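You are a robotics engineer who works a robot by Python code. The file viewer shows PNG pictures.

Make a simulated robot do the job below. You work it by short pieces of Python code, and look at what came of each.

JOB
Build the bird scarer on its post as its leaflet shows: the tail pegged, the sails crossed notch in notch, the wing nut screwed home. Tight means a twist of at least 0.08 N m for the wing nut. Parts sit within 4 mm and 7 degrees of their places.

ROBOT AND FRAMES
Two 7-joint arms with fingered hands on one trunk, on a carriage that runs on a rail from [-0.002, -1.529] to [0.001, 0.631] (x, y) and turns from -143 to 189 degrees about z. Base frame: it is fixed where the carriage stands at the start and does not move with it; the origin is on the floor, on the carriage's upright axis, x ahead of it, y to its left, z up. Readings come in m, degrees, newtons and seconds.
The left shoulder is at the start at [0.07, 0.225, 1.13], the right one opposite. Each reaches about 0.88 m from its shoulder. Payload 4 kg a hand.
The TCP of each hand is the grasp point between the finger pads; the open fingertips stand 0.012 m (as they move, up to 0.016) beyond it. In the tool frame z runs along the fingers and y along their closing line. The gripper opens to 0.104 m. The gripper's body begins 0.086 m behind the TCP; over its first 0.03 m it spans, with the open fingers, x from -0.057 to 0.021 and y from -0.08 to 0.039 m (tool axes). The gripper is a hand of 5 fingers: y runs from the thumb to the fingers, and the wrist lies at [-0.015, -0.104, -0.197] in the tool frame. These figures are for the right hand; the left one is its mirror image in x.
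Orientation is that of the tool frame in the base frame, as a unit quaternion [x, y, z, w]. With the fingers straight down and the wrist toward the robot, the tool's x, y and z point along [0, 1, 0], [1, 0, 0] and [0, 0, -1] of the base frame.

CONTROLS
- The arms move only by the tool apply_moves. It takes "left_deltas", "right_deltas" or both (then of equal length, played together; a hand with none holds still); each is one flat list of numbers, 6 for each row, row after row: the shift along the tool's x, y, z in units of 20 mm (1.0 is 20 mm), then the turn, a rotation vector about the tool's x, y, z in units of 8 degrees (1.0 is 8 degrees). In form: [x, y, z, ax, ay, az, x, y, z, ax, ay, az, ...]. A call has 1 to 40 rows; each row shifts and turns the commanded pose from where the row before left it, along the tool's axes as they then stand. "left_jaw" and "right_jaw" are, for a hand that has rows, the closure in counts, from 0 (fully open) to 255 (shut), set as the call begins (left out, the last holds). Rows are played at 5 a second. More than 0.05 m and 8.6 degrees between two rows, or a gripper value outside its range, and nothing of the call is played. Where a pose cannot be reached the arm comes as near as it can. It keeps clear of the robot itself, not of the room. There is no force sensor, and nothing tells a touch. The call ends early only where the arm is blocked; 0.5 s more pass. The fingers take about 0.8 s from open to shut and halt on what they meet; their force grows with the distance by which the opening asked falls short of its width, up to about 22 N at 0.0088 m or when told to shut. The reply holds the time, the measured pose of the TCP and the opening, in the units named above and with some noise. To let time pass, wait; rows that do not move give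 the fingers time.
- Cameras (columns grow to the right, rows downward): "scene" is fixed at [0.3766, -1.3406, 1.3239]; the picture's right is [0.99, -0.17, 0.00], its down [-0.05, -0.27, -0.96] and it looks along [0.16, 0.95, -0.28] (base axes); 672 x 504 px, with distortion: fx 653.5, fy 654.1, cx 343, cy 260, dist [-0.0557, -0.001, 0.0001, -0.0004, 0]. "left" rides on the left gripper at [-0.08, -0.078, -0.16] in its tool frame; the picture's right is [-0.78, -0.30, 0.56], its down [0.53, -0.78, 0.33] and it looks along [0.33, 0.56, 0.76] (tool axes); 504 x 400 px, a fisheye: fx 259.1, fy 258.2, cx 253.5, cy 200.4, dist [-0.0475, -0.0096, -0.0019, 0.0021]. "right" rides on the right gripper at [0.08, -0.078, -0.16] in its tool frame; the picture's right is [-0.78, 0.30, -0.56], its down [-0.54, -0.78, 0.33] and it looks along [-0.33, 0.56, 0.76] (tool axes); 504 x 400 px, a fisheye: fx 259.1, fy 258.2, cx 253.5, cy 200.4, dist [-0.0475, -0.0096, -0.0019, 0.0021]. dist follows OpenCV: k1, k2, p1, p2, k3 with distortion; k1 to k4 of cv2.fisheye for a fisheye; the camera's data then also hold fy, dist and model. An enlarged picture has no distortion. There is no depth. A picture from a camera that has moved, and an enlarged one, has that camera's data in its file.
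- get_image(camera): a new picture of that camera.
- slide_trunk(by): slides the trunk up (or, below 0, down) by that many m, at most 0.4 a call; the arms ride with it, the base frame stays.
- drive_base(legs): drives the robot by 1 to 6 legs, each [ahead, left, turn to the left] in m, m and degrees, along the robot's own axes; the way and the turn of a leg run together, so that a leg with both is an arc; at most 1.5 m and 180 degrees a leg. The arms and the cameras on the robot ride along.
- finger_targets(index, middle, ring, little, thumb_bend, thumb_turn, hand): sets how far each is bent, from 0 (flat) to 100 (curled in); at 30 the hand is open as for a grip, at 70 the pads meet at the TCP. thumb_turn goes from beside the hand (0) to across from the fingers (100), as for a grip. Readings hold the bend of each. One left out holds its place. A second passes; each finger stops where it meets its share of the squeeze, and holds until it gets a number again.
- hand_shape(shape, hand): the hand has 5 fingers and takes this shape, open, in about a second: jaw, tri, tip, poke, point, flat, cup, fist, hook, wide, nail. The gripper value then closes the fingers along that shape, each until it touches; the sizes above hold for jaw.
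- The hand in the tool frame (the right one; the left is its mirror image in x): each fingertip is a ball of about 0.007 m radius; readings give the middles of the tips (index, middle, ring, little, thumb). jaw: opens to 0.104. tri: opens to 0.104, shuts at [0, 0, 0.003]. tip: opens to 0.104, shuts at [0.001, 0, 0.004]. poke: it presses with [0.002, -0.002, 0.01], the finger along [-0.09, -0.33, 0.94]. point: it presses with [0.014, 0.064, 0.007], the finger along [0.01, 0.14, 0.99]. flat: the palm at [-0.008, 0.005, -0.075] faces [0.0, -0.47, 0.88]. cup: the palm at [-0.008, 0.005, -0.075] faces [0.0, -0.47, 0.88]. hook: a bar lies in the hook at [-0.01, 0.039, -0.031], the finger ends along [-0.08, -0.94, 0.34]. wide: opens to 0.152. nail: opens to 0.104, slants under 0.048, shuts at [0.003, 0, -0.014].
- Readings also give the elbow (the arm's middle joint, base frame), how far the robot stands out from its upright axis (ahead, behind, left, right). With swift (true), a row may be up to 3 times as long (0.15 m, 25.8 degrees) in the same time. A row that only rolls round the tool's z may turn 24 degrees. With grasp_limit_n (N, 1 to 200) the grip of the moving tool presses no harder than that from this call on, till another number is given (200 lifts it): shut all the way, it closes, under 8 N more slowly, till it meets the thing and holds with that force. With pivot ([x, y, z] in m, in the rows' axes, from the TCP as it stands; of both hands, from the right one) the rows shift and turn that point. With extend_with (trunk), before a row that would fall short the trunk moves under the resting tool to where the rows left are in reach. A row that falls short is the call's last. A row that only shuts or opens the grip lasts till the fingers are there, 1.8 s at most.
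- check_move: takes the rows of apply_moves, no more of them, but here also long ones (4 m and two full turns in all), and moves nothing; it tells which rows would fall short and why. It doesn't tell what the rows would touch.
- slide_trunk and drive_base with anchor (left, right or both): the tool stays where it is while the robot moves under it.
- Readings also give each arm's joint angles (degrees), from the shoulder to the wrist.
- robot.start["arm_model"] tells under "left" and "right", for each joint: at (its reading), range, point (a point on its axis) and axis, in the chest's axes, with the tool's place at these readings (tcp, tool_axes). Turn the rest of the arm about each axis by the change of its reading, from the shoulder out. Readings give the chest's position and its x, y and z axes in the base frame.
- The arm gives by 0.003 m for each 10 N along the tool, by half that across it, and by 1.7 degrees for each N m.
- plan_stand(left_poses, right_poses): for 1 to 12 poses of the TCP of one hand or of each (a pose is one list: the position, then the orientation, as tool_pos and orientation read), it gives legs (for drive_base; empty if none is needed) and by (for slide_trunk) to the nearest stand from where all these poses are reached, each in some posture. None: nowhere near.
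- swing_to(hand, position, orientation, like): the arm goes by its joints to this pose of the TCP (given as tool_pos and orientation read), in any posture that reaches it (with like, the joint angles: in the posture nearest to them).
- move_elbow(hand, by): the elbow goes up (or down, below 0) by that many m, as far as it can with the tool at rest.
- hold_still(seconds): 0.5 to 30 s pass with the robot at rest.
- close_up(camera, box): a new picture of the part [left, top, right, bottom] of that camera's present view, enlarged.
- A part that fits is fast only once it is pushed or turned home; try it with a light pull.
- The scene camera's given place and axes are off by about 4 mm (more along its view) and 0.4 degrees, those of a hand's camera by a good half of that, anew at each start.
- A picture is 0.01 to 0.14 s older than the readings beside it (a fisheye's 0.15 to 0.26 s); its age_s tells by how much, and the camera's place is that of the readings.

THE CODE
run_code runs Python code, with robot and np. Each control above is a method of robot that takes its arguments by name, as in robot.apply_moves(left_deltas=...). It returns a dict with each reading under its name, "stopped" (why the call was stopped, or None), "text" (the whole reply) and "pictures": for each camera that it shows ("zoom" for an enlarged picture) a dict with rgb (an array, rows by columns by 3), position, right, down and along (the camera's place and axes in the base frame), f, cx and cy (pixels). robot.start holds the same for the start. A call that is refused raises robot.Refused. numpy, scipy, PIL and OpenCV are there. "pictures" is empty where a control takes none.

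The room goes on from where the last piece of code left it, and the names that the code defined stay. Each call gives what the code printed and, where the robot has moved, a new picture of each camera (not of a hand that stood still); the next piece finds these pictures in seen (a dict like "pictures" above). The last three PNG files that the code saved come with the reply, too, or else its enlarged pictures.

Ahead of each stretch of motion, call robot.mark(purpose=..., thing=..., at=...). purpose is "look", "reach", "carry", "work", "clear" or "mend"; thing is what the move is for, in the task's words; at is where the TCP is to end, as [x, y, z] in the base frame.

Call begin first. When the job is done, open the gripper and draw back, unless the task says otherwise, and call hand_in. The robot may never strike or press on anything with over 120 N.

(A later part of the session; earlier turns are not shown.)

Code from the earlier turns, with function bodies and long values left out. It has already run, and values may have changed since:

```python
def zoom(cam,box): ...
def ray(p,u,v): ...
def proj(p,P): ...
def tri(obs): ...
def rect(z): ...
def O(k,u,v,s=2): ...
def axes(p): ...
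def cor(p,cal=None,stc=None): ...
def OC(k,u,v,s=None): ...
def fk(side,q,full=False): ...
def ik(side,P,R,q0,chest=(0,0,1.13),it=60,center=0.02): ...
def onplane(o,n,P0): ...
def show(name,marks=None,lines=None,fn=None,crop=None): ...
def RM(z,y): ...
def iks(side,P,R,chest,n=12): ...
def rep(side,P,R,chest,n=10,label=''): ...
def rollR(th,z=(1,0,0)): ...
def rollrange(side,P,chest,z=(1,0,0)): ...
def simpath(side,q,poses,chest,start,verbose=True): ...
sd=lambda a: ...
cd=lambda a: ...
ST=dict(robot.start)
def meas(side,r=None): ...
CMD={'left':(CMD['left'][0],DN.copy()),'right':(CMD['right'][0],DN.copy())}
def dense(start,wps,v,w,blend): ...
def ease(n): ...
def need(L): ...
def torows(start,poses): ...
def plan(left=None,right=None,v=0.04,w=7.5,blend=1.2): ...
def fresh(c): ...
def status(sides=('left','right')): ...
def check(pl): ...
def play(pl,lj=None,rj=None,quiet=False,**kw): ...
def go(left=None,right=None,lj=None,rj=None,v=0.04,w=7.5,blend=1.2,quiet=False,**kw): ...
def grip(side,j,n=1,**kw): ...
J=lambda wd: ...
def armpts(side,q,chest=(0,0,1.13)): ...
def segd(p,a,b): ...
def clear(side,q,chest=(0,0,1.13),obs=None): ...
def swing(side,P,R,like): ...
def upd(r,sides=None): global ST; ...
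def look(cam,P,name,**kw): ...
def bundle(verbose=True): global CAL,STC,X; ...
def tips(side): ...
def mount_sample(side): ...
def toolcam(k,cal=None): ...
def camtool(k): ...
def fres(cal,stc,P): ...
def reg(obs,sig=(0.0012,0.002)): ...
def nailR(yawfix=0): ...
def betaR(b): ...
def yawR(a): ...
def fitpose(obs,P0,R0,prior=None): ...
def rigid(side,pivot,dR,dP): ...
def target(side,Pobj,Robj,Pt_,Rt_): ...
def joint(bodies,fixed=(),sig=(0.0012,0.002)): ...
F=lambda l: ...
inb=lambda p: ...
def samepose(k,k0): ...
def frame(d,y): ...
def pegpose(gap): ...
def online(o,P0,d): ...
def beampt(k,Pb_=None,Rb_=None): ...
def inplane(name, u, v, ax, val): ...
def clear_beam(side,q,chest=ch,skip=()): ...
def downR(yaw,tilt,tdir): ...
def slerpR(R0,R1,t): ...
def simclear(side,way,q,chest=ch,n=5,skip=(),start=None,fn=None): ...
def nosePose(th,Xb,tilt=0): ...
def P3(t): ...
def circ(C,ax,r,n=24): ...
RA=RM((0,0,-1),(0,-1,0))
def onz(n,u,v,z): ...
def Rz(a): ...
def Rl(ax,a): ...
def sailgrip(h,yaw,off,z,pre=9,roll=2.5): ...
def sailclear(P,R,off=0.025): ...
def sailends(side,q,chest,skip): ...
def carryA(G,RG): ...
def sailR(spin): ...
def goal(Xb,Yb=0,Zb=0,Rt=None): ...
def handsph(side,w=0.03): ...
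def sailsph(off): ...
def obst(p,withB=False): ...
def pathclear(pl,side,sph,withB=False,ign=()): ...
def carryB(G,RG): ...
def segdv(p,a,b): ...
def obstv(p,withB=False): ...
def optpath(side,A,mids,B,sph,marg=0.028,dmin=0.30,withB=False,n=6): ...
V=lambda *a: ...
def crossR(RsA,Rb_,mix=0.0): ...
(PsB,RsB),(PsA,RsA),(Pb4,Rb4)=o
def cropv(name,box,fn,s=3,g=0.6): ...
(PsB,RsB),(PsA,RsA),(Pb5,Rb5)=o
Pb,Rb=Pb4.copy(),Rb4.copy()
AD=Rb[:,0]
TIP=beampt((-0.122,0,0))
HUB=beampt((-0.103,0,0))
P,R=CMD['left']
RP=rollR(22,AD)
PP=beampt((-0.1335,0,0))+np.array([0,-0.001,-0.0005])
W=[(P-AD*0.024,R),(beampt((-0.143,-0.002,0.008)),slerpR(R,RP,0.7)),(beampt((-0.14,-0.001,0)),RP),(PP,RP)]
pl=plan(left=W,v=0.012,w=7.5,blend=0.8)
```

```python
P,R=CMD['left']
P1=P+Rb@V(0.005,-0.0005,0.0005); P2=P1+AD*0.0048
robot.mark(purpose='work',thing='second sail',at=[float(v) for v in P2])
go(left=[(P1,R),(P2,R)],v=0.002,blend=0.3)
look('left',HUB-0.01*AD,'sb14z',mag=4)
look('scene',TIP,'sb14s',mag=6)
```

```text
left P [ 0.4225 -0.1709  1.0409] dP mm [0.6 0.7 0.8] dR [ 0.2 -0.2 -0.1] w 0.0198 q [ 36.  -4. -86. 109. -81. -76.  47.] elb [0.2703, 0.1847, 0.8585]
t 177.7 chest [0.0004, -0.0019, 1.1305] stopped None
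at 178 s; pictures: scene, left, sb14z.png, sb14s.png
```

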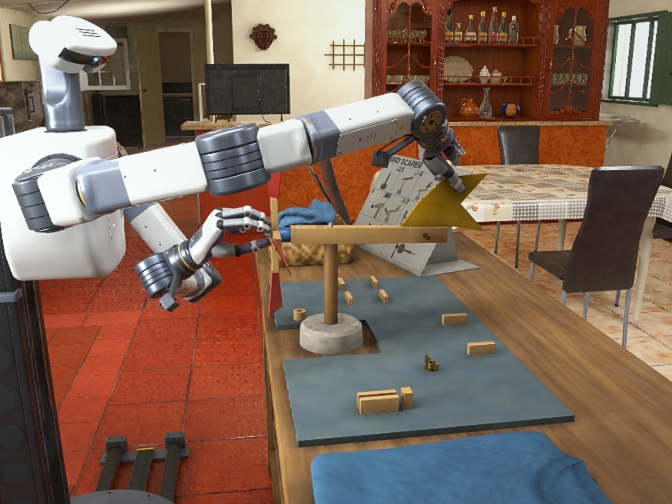

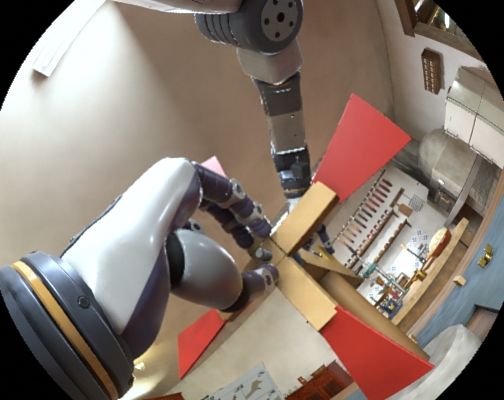

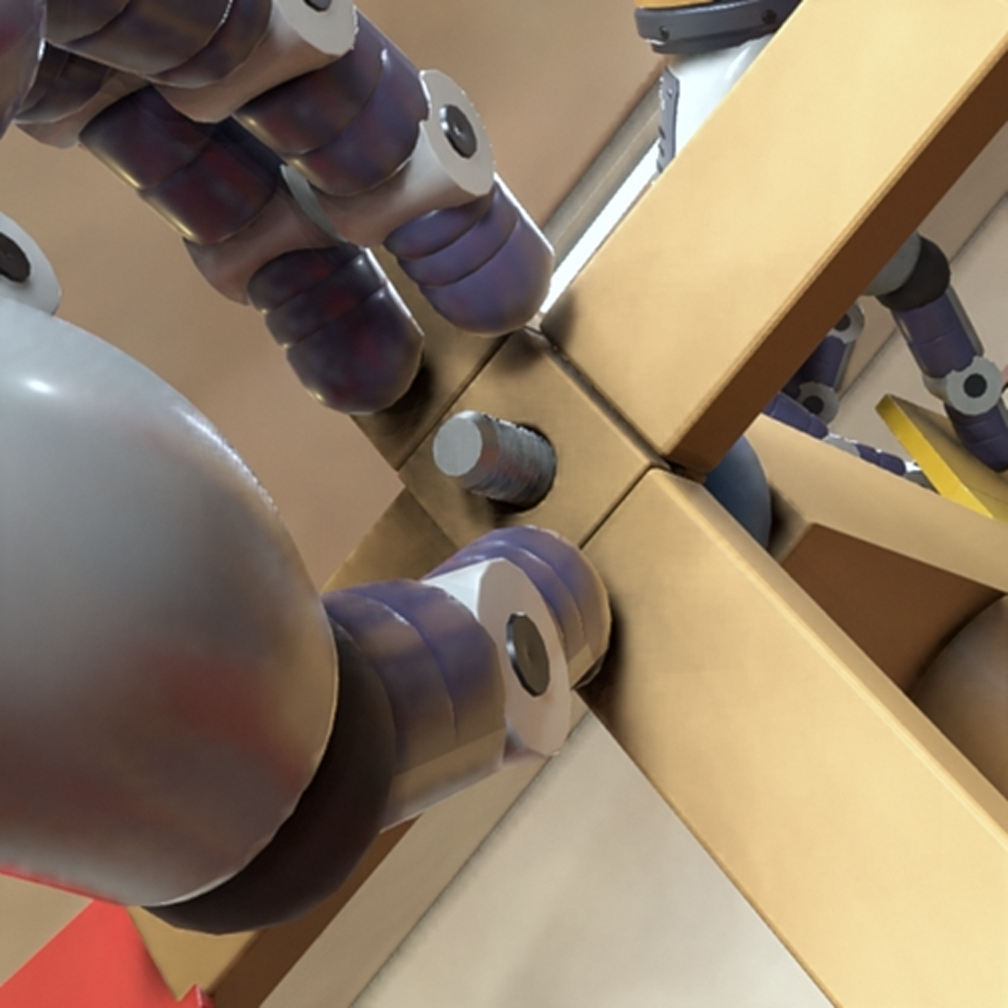

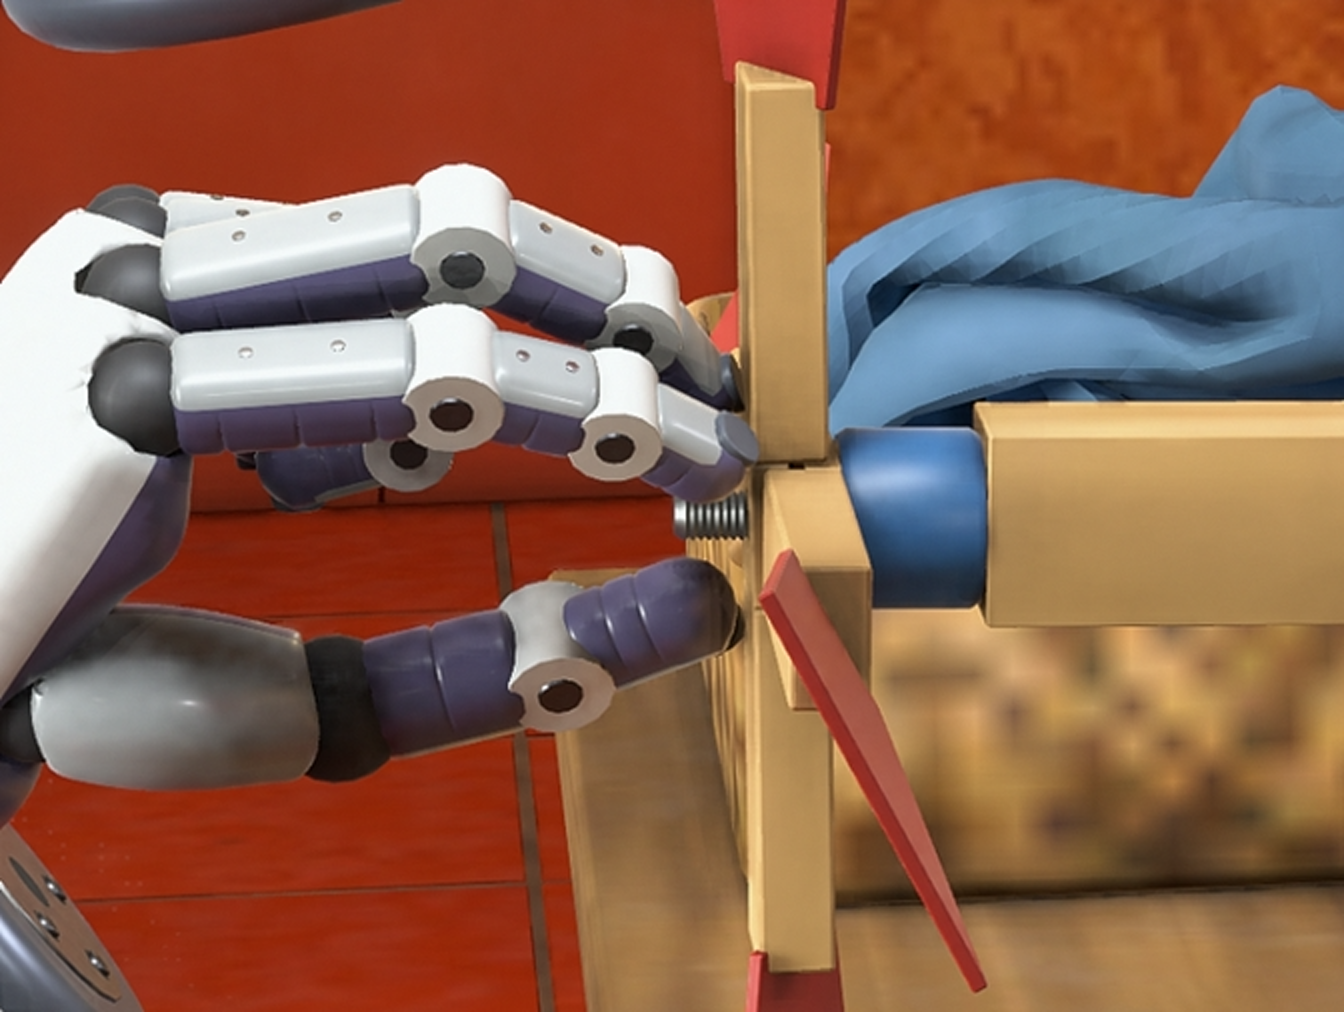

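```python
P,R=CMD['left']
go(left=[(P+AD*0.002,R)],v=0.001,blend=0.3)
look('left',HUB-0.01*AD,'sb15z',mag=4)
look('scene',TIP,'sb15s',mag=6)
look('scene',X['nut'],'n0s',mag=8)
```

```text
left P [ 0.4244 -0.1715  1.0403] dP mm [0.5 0.1 0.3] dR [ 0.2 -0.2 -0.1] w 0.0195 q [ 36.  -4. -86. 109. -81. -76.  48.] elb [0.2692, 0.1806, 0.8556]
t 178.5 chest [0.0002, -0.0019, 1.1305] stopped None
at 178 s; pictures: scene, sb15z.png, sb15s.png, n0s.png
```

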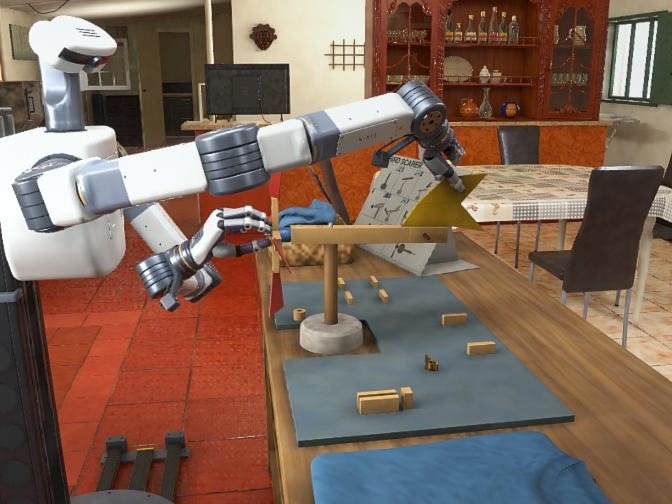

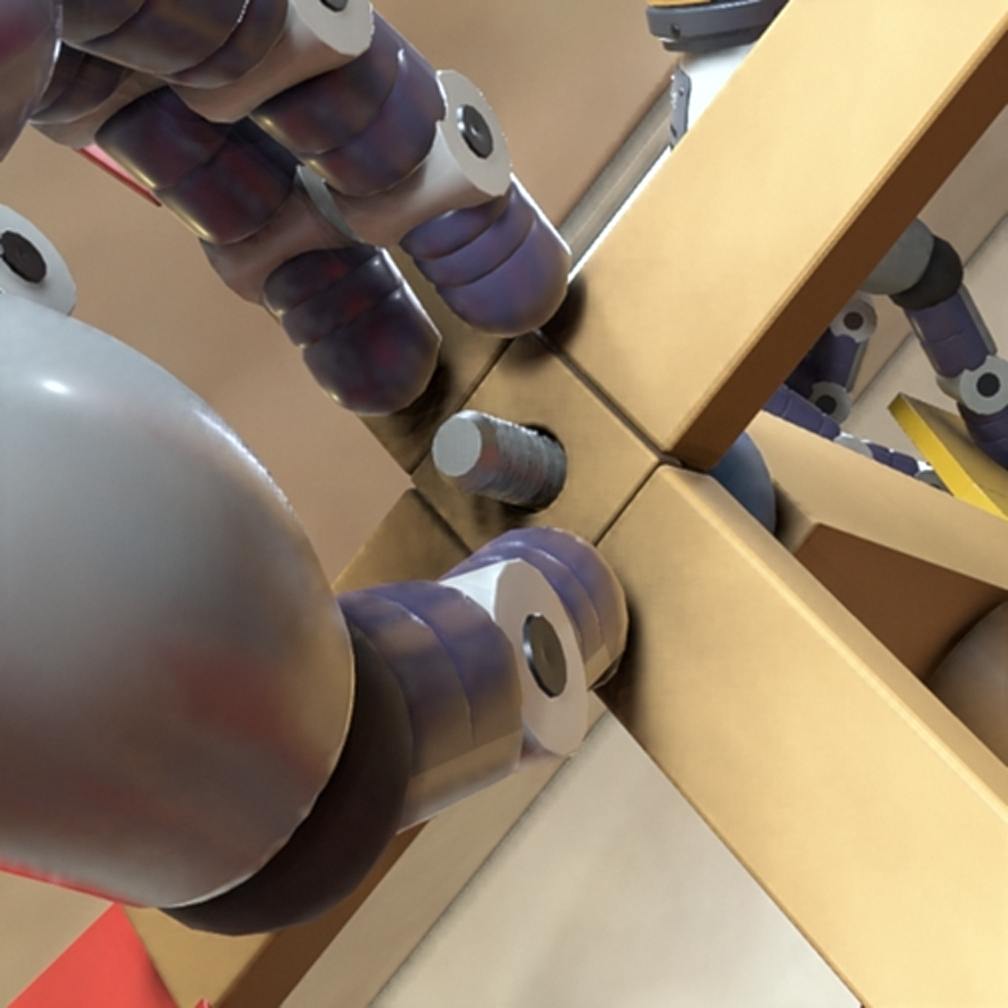

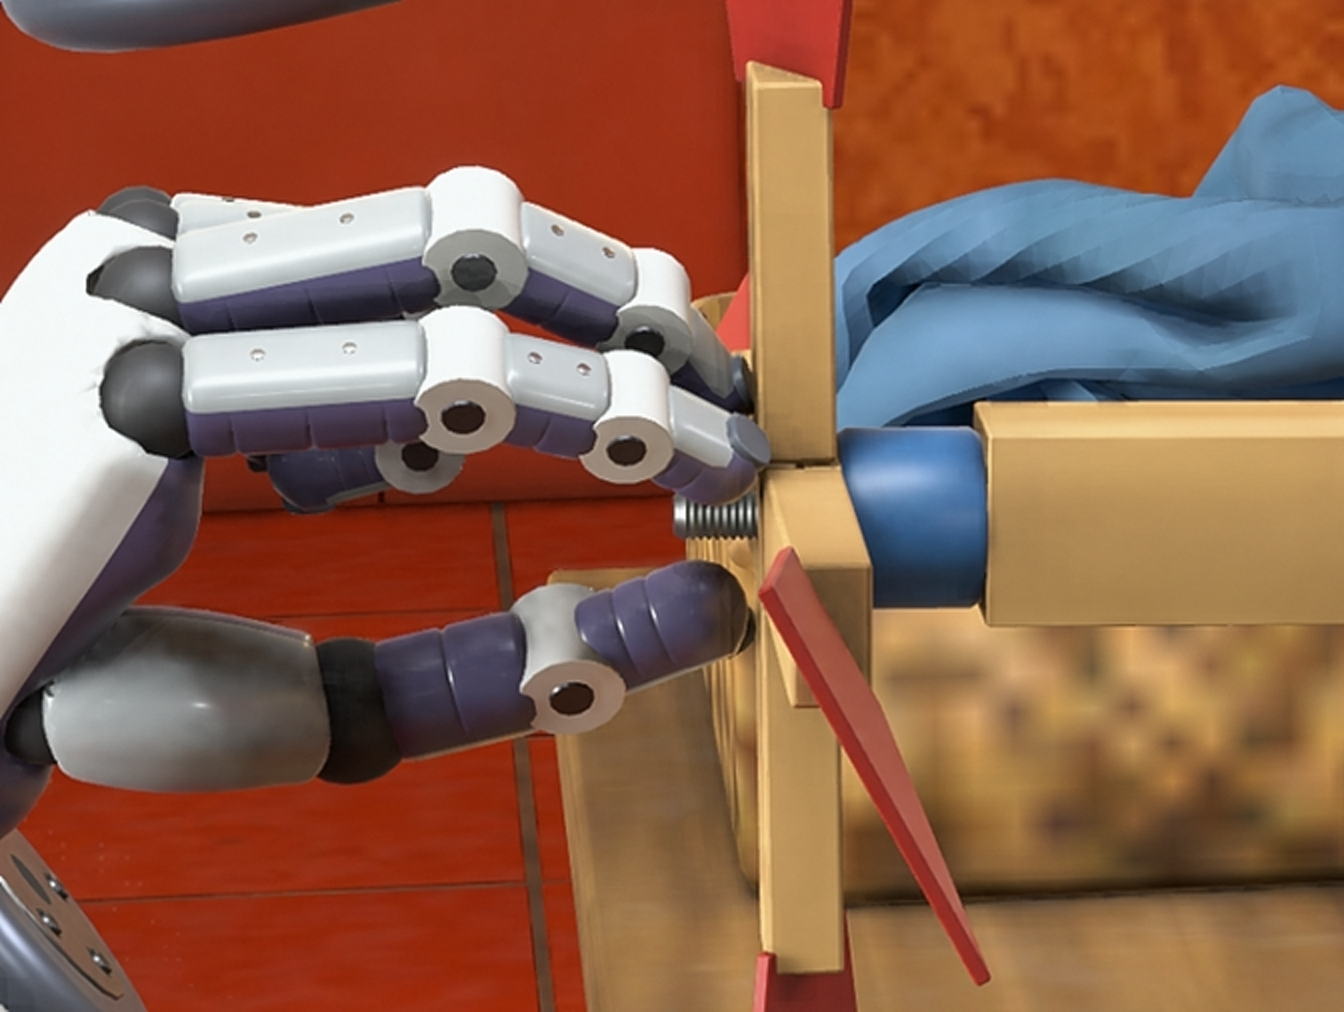

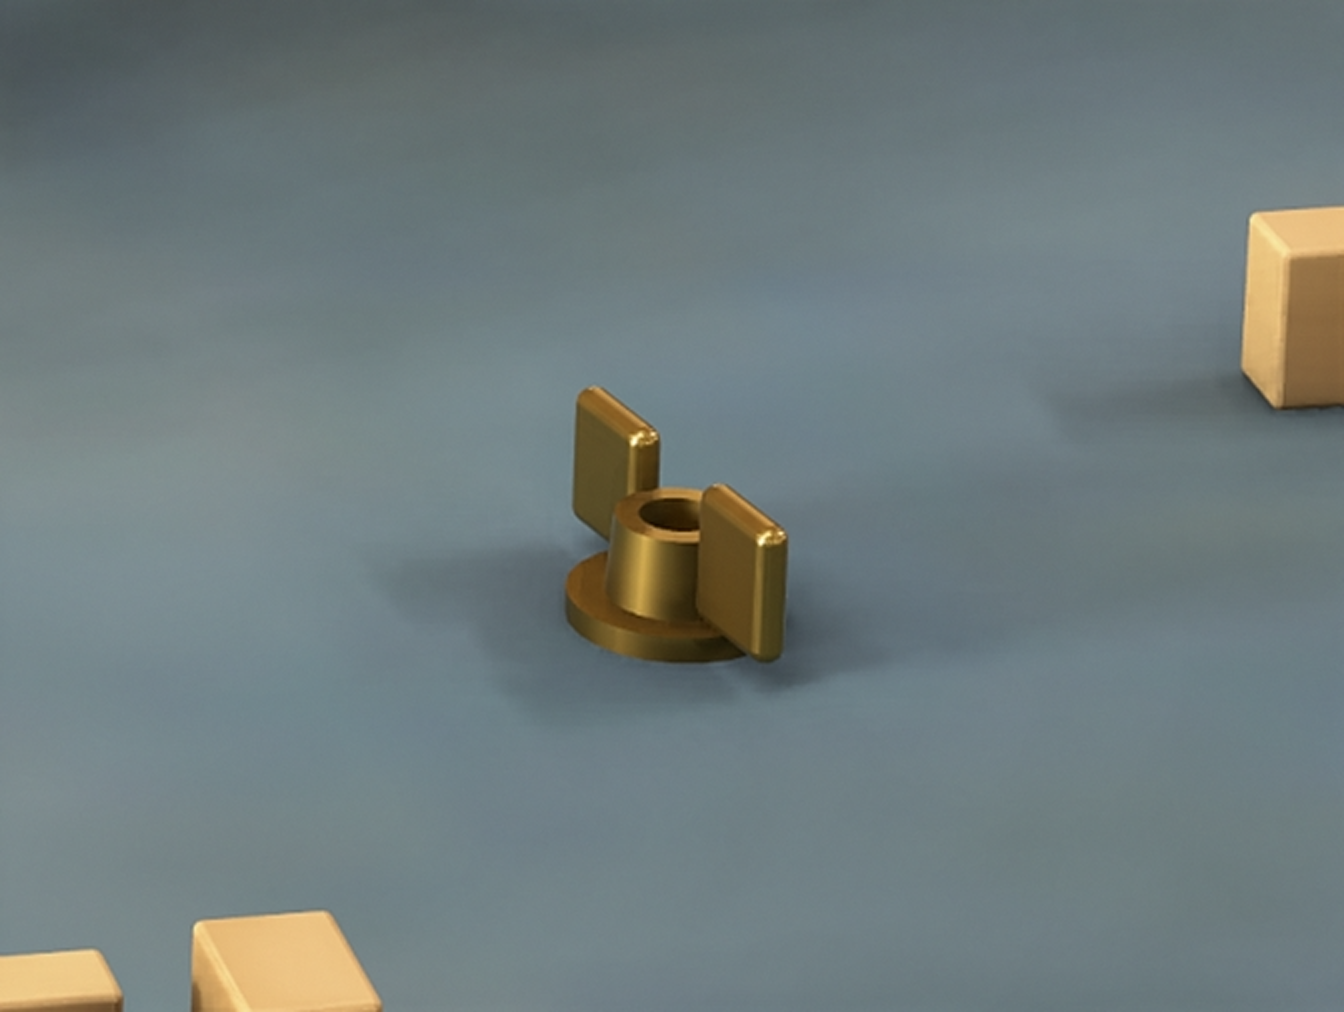

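```python
import time
PNUT=beampt((-0.133,0,0))
def tochest(P,R,by,hd,cz):
    M=Rz(hd); return M.T@(P-np.array([0,by,0])),M.T@R,(0,0,cz)
def rr(side,by,hd,cz,step=15):
    best=[]
    for th0 in (0,180,-90,90):
        P_,R_,c=tochest(PNUT,rollR(th0,AD),by,hd,cz)
        for q,pts in iks(side,P_,R_,c,n=4)[:3]:
            lim=[]
            for sg in (-1,1):
                qq=q.copy(); th=th0
                for i in range(26):
                    P_,R_,c=tochest(PNUT,rollR(th+sg*step,AD),by,hd,cz)
                    r=ik(side,P_,R_,qq,c,it=25)
                    if r[1]>0.001 or r[2]>0.02 or np.abs(r[0]-qq).max()>45: break
                    qq=r[0]; th+=sg*step
                lim.append((th,np.round(qq).astype(int).tolist()))
            best.append((lim[1][0]-lim[0][0],lim))
    best.sort(key=lambda x:-x[0]); return best[:1]
t0=time.time()
for by,hd,cz in [(0,0,1.3),(0,0,1.42),(-0.2,0,1.3),(-0.34,0,1.13),(-0.34,0,1.3),(0,-30,1.3),(-0.1,-30,1.13)]:
    print(by,hd,cz,rr('right',by,hd,cz),round(time.time()-t0))
```

```text
0 0 1.3 [(240, [(-105, [3, 73, -55, 140, -57, -29, 1]), (135, [-29, -10, -28, 138, -62, -63, 167])])] 2
0 0 1.42 [(420, [(-255, [1, 26, -65, 109, -66, -101, -162]), (165, [-25, 15, -29, 128, 143, 62, 30])])] 3
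-0.2 0 1.3 [(435, [(-225, [5, -9, -67, 110, -67, -107, -168]), (210, [-10, -4, -49, 133, 151, 74, 52])])] 4
-0.34 0 1.13 [(210, [(-180, [117, -20, -98, 105, 68, -95, -55]), (30, [21, -19, -79, 92, -104, -91, 97])])] 4
-0.34 0 1.3 [(225, [(-195, [25, -21, -78, 93, -35, -113, -126]), (30, [11, -18, -76, 67, -113, -96, 125])])] 5
0 -30 1.3 [(390, [(-225, [68, 7, -112, 122, 1, -111, -121]), (165, [-6, -7, -45, 128, 154, 77, -5])])] 6
-0.1 -30 1.13 [(315, [(-225, [127, -20, -106, 121, 65, -96, -91]), (90, [0, -21, -72, 116, 95, 79, -49])])] 7
at 178 s; pictures: none, as the robot has not moved
```

```python
P,R=CMD['left']; Pr,Rr=CMD['right']
robot.mark(purpose='clear',thing='sails and tail',at=[float(v) for v in P-AD*0.035+np.array([0,0,0.29])])
go(left=[(P-AD*0.035,R)],right=[(Pr+np.array([0,0,0.0005]),Rr)],rj=J(0.045),v=0.009)
look('scene',beampt((0.05,0,0.0)),'rel1',mag=2.4)
print(ST['right_gripper_width'])
```

```text
left P [ 0.39   -0.1729  1.0409] dP mm [ 1.1 -0.6 -0.5] dR [ 0.2 -0.2 -0.1] w 0.0192 q [ 34.  -6. -90. 111. -83. -79.  44.] elb [0.2571, 0.1712, 0.8498]
right P [ 0.7899 -0.1649  1.1151] dP mm [-0.7 -0.2 -1.9] dR [-0.2 -0.2  0.1] w 0.0451 q [104.  27. -92.  45. 130. -56. -94.] elb [0.3707, -0.3618, 1.2055]
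t 179.9 chest [0.0004, -0.0019, 1.1299] stopped None
0.0451
at 180 s; pictures: scene, right, left, rel1.png
```

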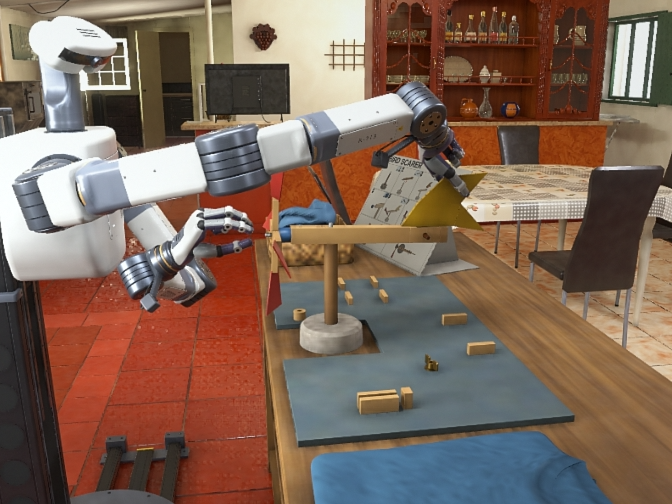

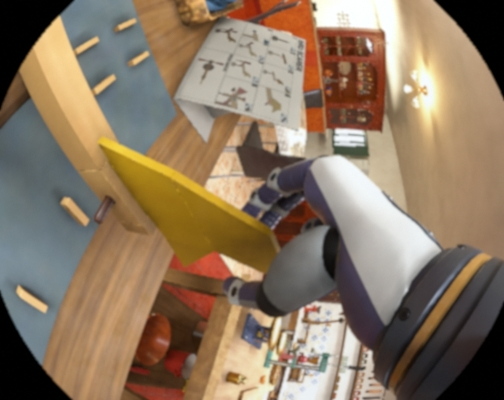

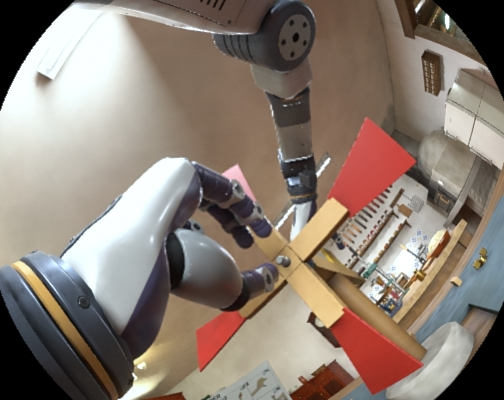

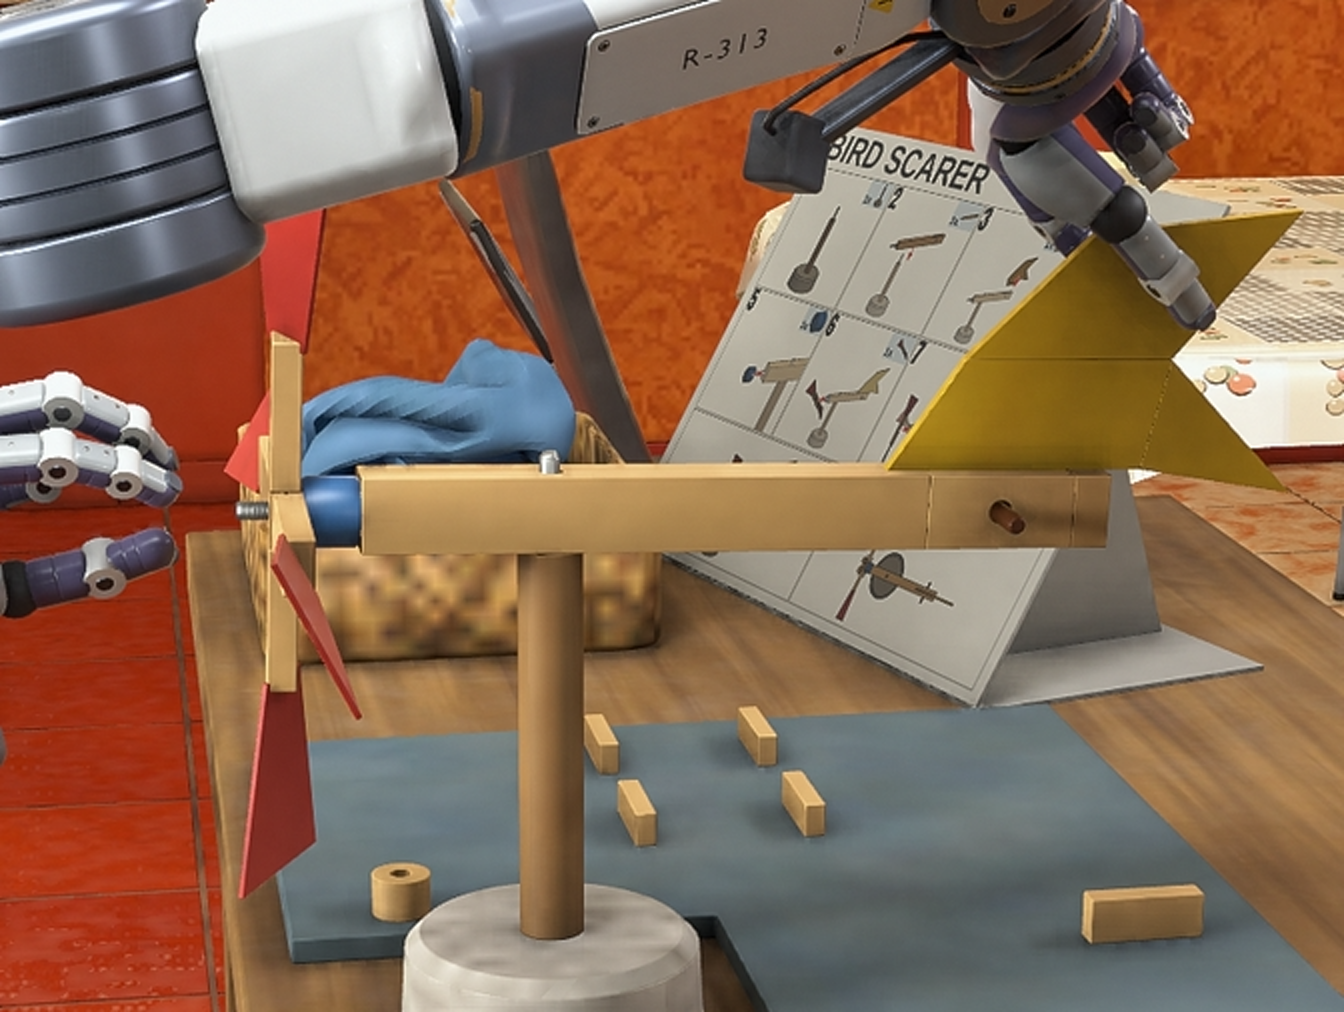

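```python
r=robot.slide_trunk(by=0.29); upd(r)
print(r['stopped'],r['chest position'],r['left_tool_pos'],r['right_tool_pos'],r['left_joint angles'],r['right_joint angles'])
for s in ('left','right'):
    rr_=robot.check_move(**{s+'_deltas':[0,0,0,0,0,0]}); print(rr_['text']); print(np.round(tips(s),4))
print(CMD)
```

```text
None [0.0011, 0.0, 1.4177] [0.3904, -0.1728, 1.3305] [0.7906, -0.1651, 1.405] [33.8, -5.7, -89.5, 111.5, -83.1, -79.1, 43.8] [104.2, 27.4, -93.2, 45.6, 130.5, -55.8, -93.9]
every row is in reach
left fingertips at the last pose, as now bent (base frame): [[0.394, -0.187, 1.343], [0.393, -0.17, 1.35], [0.333, -0.148, 1.337], [0.327, -0.137, 1.34], [0.392, -0.166, 1.316]]
[[ 0.3954 -0.1876  1.3421]
 [ 0.394  -0.1704  1.3487]
 [ 0.3337 -0.1479  1.3354]
 [ 0.3276 -0.1365  1.3392]
 [ 0.3925 -0.1661  1.3151]]
every row is in reach
right fingertips at the last pose, as now bent (base frame): [[0.786, -0.135, 1.4], [0.798, -0.135, 1.41], [0.772, -0.176, 1.464], [0.778, -0.178, 1.477], [0.793, -0.196, 1.402]]
[[ 0.7861 -0.1347  1.3981]
 [ 0.7985 -0.1357  1.4089]
 [ 0.7736 -0.1767  1.4634]
 [ 0.7787 -0.1774  1.4759]
 [ 0.7941 -0.1965  1.4015]]
{'left': (array([ 0.3889, -0.1723,  1.0414]), array([[-0.0021,  0.045 ,  0.999 ],
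       [ 0.9273, -0.3738,  0.0188],
       [ 0.3743,  0.9264, -0.0409]])), 'right': (array([ 0.7906, -0.1647,  1.117 ]), array([[-0.7568, -0.0288,  0.653 ],
       [ 0.019 ,  0.9976,  0.0661],
       [-0.6534,  0.0625, -0.7545]]))}
at 184 s; pictures: scene, right, left
```

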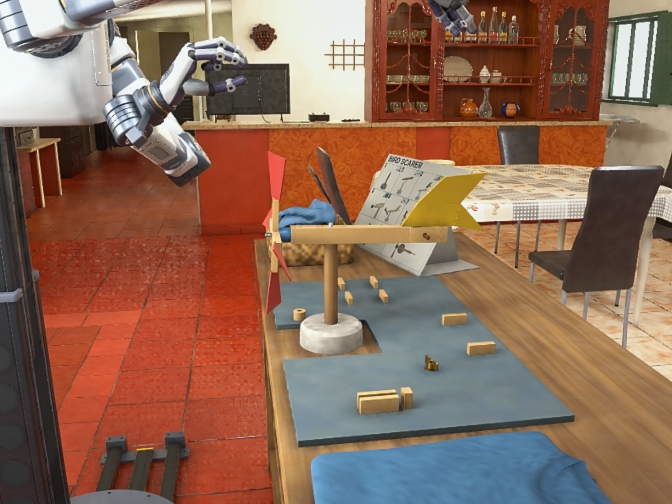

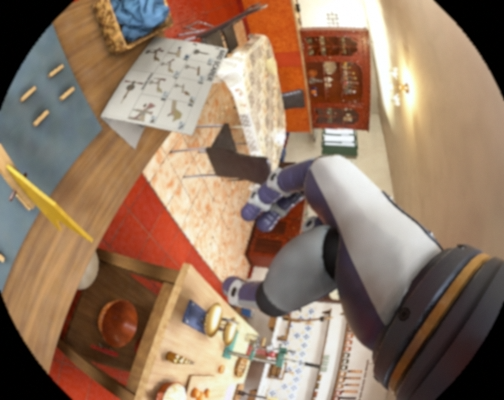

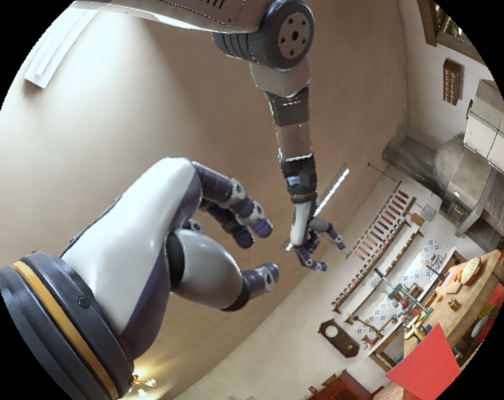

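```python
for s in ('left','right'): CMD[s]=(CMD[s][0]+np.array([0,0,0.2897]),CMD[s][1])
ch=(0,0,1.418)
look('scene',beampt((0.05,0,0.0)),'rel2',mag=3,marks=[beampt(k) for k in ('nnb','nnt','ent','enb','tip')])
RH=Rz(1.0)@Rl('y',-12)@RA
GH=beampt((0.085,0,0.004)); HH=GH+np.array([-0.008,0,0.045])
P,R=CMD['left']; Pr,Rr=CMD['right']
WL=[(np.array([0.52,-0.15,1.31]),slerpR(R,RH,0.45)),(np.array([0.61,-0.16,1.19]),slerpR(R,RH,0.9)),(HH,RH)]
RNP=downR(11,4,11)
HN=X['nut']+np.array([-0.004,0,0.045])
WR=[(np.array([0.76,-0.30,1.27]),slerpR(Rr,RNP,0.35)),(np.array([0.71,-0.35,1.06]),slerpR(Rr,RNP,0.8)),(HN,RNP)]
pl=plan(left=WL,right=WR); check(pl)
pathclear(pl,'left',handsph('left',0.05),withB=True,ign=('trunk',))
pathclear(pl,'right',handsph('right',0.045),withB=True,ign=('trunk',))
simclear('right',WR,ST['right_joint angles'],chest=ch,n=2,fn=lambda s,q,c,k:(np.round(armpts(s,q,c)[2][7][0],2),np.round(armpts(s,q,c)[2][17][0],2)))
simclear('left',WL,ST['left_joint angles'],chest=ch,n=2,fn=lambda s,q,c,k:(np.round(armpts(s,q,c)[2][7][0],2),np.round(armpts(s,q,c)[2][17][0],2)))
```

```text
every row is in reach
left fingertips at the last pose, as now bent (base frame): [[0.616, -0.182, 1.076], [0.633, -0.182, 1.081], [0.636, -0.159, 1.142], [0.645, -0.158, 1.15], [0.624, -0.149, 1.079]]
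right fingertips at the last pose, as now bent (base frame): [[0.719, -0.331, 0.887], [0.722, -0.347, 0.887], [0.685, -0.371, 0.944], [0.685, -0.383, 0.95], [0.66, -0.351, 0.883]]
[ 0.4   -0.17   1.329] (0.085, 'B', 11) wrist [ 0.2  -0.11  1.26] 0.394
[ 0.421 -0.167  1.326] (0.078, 'B', 11) wrist [ 0.22 -0.09  1.28] 0.377
[ 0.441 -0.163  1.323] (0.074, 'B', 11) wrist [ 0.24 -0.07  1.29] 0.365
[ 0.462 -0.16   1.319] (0.073, 'B', 11) wrist [ 0.26 -0.06  1.31] 0.358
[ 0.483 -0.156  1.316] (0.076, 'B', 12) wrist [ 0.29 -0.04  1.33] 0.358
[ 0.503 -0.153  1.312] (0.082, 'B', 12) wrist [ 0.32 -0.03  1.35] 0.364
[ 0.521 -0.152  1.302] (0.085, 'B', 12) wrist [ 0.35 -0.02  1.37] 0.378
[ 0.537 -0.152  1.287] (0.086, 'B', 12) wrist [ 0.38 -0.02  1.37] 0.397
[ 0.551 -0.153  1.269] (0.085, 'B', 12) wrist [ 0.41 -0.02  1.38] 0.42
[ 0.565 -0.155  1.25 ] (0.088, 'B', 12) wrist [ 0.44 -0.02  1.38] 0.447
[ 0.579 -0.157  1.231] (0.095, 'B', 12) wrist [ 0.47 -0.03  1.38] 0.477
[ 0.593 -0.158  1.212] (0.103, 'B', 13) wrist [ 0.51 -0.03  1.38] 0.51
[ 0.605 -0.16   1.188] (0.098, 'B', 16) wrist [ 0.54 -0.04  1.36] 0.541
[ 0.613 -0.162  1.158] (0.085, 'B', 16) wrist [ 0.56 -0.05  1.34] 0.567
[ 0.618 -0.164  1.123] (0.063, 'beam', 0) wrist [ 0.58 -0.05  1.31] 0.589
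[ 0.621 -0.165  1.095] (0.038, 'beam', 0) wrist [ 0.59 -0.06  1.29] 0.605
[ 0.622 -0.166  1.081] (0.026, 'beam', 0) wrist [ 0.59 -0.06  1.28] 0.615
[ 0.787 -0.179  1.392] (0.277, 'B', 16) wrist [ 0.67 -0.29  1.54] 0.618
[ 0.781 -0.205  1.366] (0.258, 'B', 16) wrist [ 0.66 -0.31  1.52] 0.607
[ 0.776 -0.231  1.34 ] (0.242, 'B', 16) wrist [ 0.65 -0.33  1.49] 0.598
[ 0.77  -0.257  1.313] (0.228, 'B', 16) wrist [ 0.64 -0.35  1.47] 0.591
[ 0.764 -0.281  1.286] (0.215, 'B', 16) wrist [ 0.64 -0.37  1.44] 0.585
[ 0.757 -0.299  1.256] (0.199, 'B', 16) wrist [ 0.63 -0.38  1.42] 0.58
[ 0.749 -0.311  1.222] (0.179, 'B', 16) wrist [ 0.62 -0.39  1.39] 0.574
[ 0.74  -0.32   1.187] (0.159, 'B', 16) wrist [ 0.61 -0.39  1.35] 0.569
[ 0.732 -0.328  1.151] (0.141, 'B', 16) wrist [ 0.6  -0.39  1.32] 0.567
[ 0.723 -0.337  1.116] (0.129, 'B', 16) wrist [ 0.6  -0.4   1.29] 0.568
[ 0.715 -0.344  1.08 ] (0.12, 'B', 16) wrist [ 0.59 -0.4   1.26] 0.571
[ 0.709 -0.348  1.044] (0.116, 'B', 16) wrist [ 0.59 -0.4   1.22] 0.578
[ 0.704 -0.348  1.007] (0.117, 'A', 16) wrist [ 0.58 -0.39  1.19] 0.587
[ 0.7   -0.347  0.969] (0.1, 'A', 16) wrist [ 0.58 -0.39  1.15] 0.599
[ 0.696 -0.346  0.932] (0.083, 'beam', 16) wrist [ 0.58 -0.39  1.12] 0.613
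[ 0.693 -0.345  0.904] (0.059, 'table', 11) wrist [ 0.58 -0.38  1.09] 0.624
[ 0.691 -0.344  0.889] (0.044, 'table', 11) wrist [ 0.58 -0.38  1.08] 0.631
[ 0.775 -0.232  1.338] [ 95  39 -84  58 116 -50 -76] 0.0001 (array([ 0.35, -0.42,  1.44]), array([ 0.65, -0.34,  1.49]))
[ 0.76 -0.3   1.27] [ 85  46 -79  63 107 -46 -63] 0.0 (array([ 0.32, -0.46,  1.4 ]), array([ 0.63, -0.39,  1.43]))
[ 0.735 -0.325  1.165] [ 76  50 -81  69  95 -35 -38] 0.0 (array([ 0.3 , -0.47,  1.36]), array([ 0.61, -0.39,  1.33]))
[ 0.71 -0.35  1.06] [ 67  50 -83  67  82 -28 -13] 0.0 (array([ 0.29, -0.47,  1.33]), array([ 0.59, -0.4 ,  1.24]))
[ 0.7   -0.347  0.975] [ 59  44 -81  58  77 -24  -5] 0.0 (array([ 0.29, -0.45,  1.29]), array([ 0.58, -0.39,  1.16]))
[ 0.691 -0.344  0.889] [ 51  34 -76  42  81 -20  -8] 0.0 (array([ 0.3 , -0.4 ,  1.24]), array([ 0.58, -0.38,  1.08]))
[ 0.454 -0.161  1.321] [ 37   2 -75 121 -48 -67  28] 0.0 (array([0.28, 0.21, 1.15]), array([ 0.25, -0.06,  1.31]))
[ 0.52 -0.15  1.31] [ 51   8 -64 118  -4 -64  16] 0.0 (array([0.34, 0.26, 1.21]), array([ 0.35, -0.02,  1.37]))
[ 0.565 -0.155  1.25 ] [ 63  11 -66 102  31 -55   3] 0.0 (array([0.37, 0.27, 1.27]), array([ 0.44, -0.02,  1.38]))
[ 0.61 -0.16  1.19] [ 73   5 -73  74  69 -53 -25] 0.0 (array([0.4 , 0.24, 1.32]), array([ 0.55, -0.04,  1.37]))
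[ 0.616 -0.163  1.135] [ 70   1 -74  64  74 -53 -35] 0.0 (array([0.39, 0.21, 1.31]), array([ 0.57, -0.05,  1.32]))
[ 0.622 -0.166  1.081] [ 68  -4 -74  50  78 -53 -47] 0.0 (array([0.38, 0.18, 1.29]), array([ 0.59, -0.06,  1.28]))
at 184 s; pictures: scene, rel2.png
```

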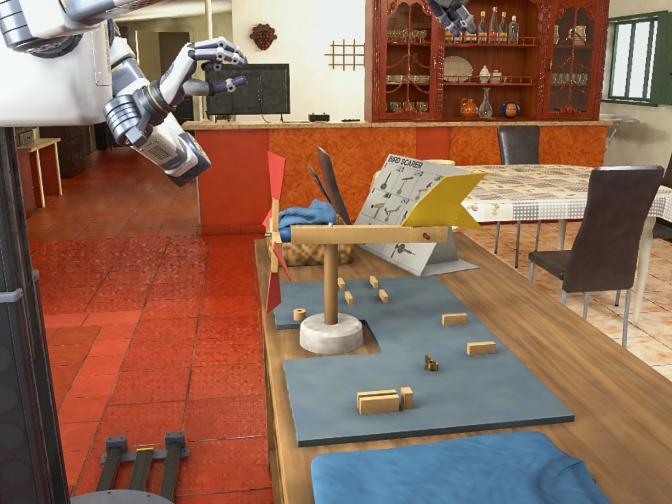

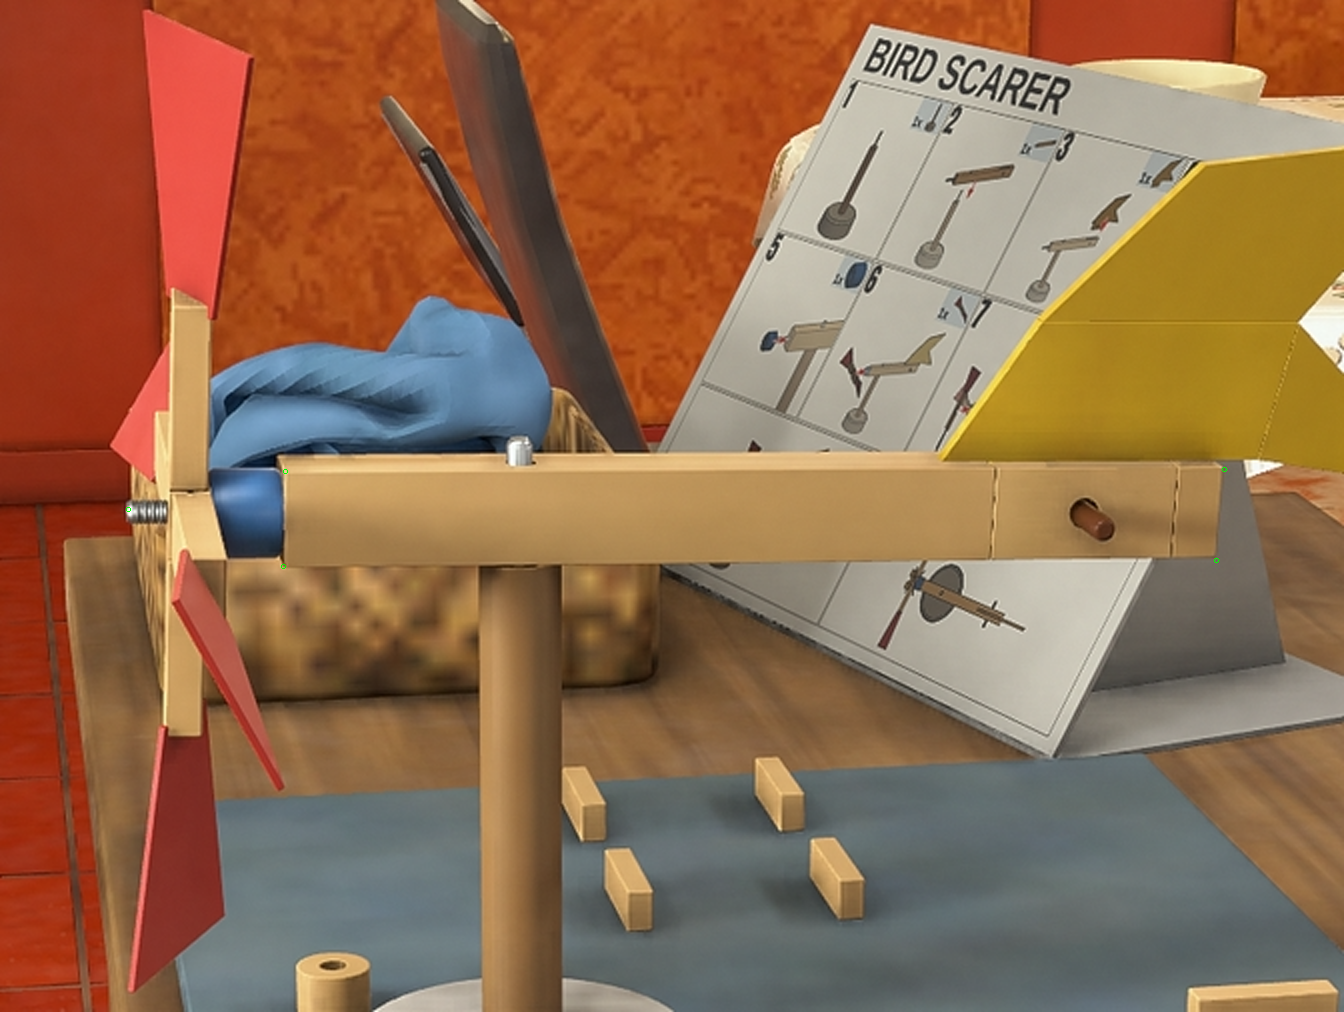

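```python
robot.mark(purpose='reach',thing='wing nut (right hand) and beam (left hand)',at=[0.694,-0.344,0.846])
play(pl,lj=J(0.05),rj=J(0.04))
look('left',GH,'h1',mag=2,marks=[beampt(k) for k in ('hole','s0t','s0b')]+[beampt((x_,y_,0.015)) for x_ in (0.04,0.085,0.13) for y_ in (-0.012,0.012)])
look('right',X['nut'],'n1',mag=5,marks=[X['nut']])
look('scene',X['nut']+[0,0,0.015],'n1s',mag=6,marks=[X['nut']]+tips('right'))
```

```text
left P [ 0.624  -0.1659  1.0811] dP mm [1.5 0.3 0.6] dR [ 0.  -0.1 -0.1] w 0.049 q [ 71.  -4. -82.  50.  86. -49. -47.] elb [0.3906, 0.1836, 1.3126]
right P [ 0.6919 -0.3452  0.8867] dP mm [ 1.  -1.1 -2.7] dR [ 0.3 -0.   0.1] w 0.0402 q [  64.   32. -114.   39.  130.   -9.  -28.] elb [0.3331, -0.3882, 1.282]
t 188.0 chest [0.0004, -0.0004, 1.4215] stopped None
at 188 s; pictures: scene, right, left, h1.png, n1.png, n1s.png
```

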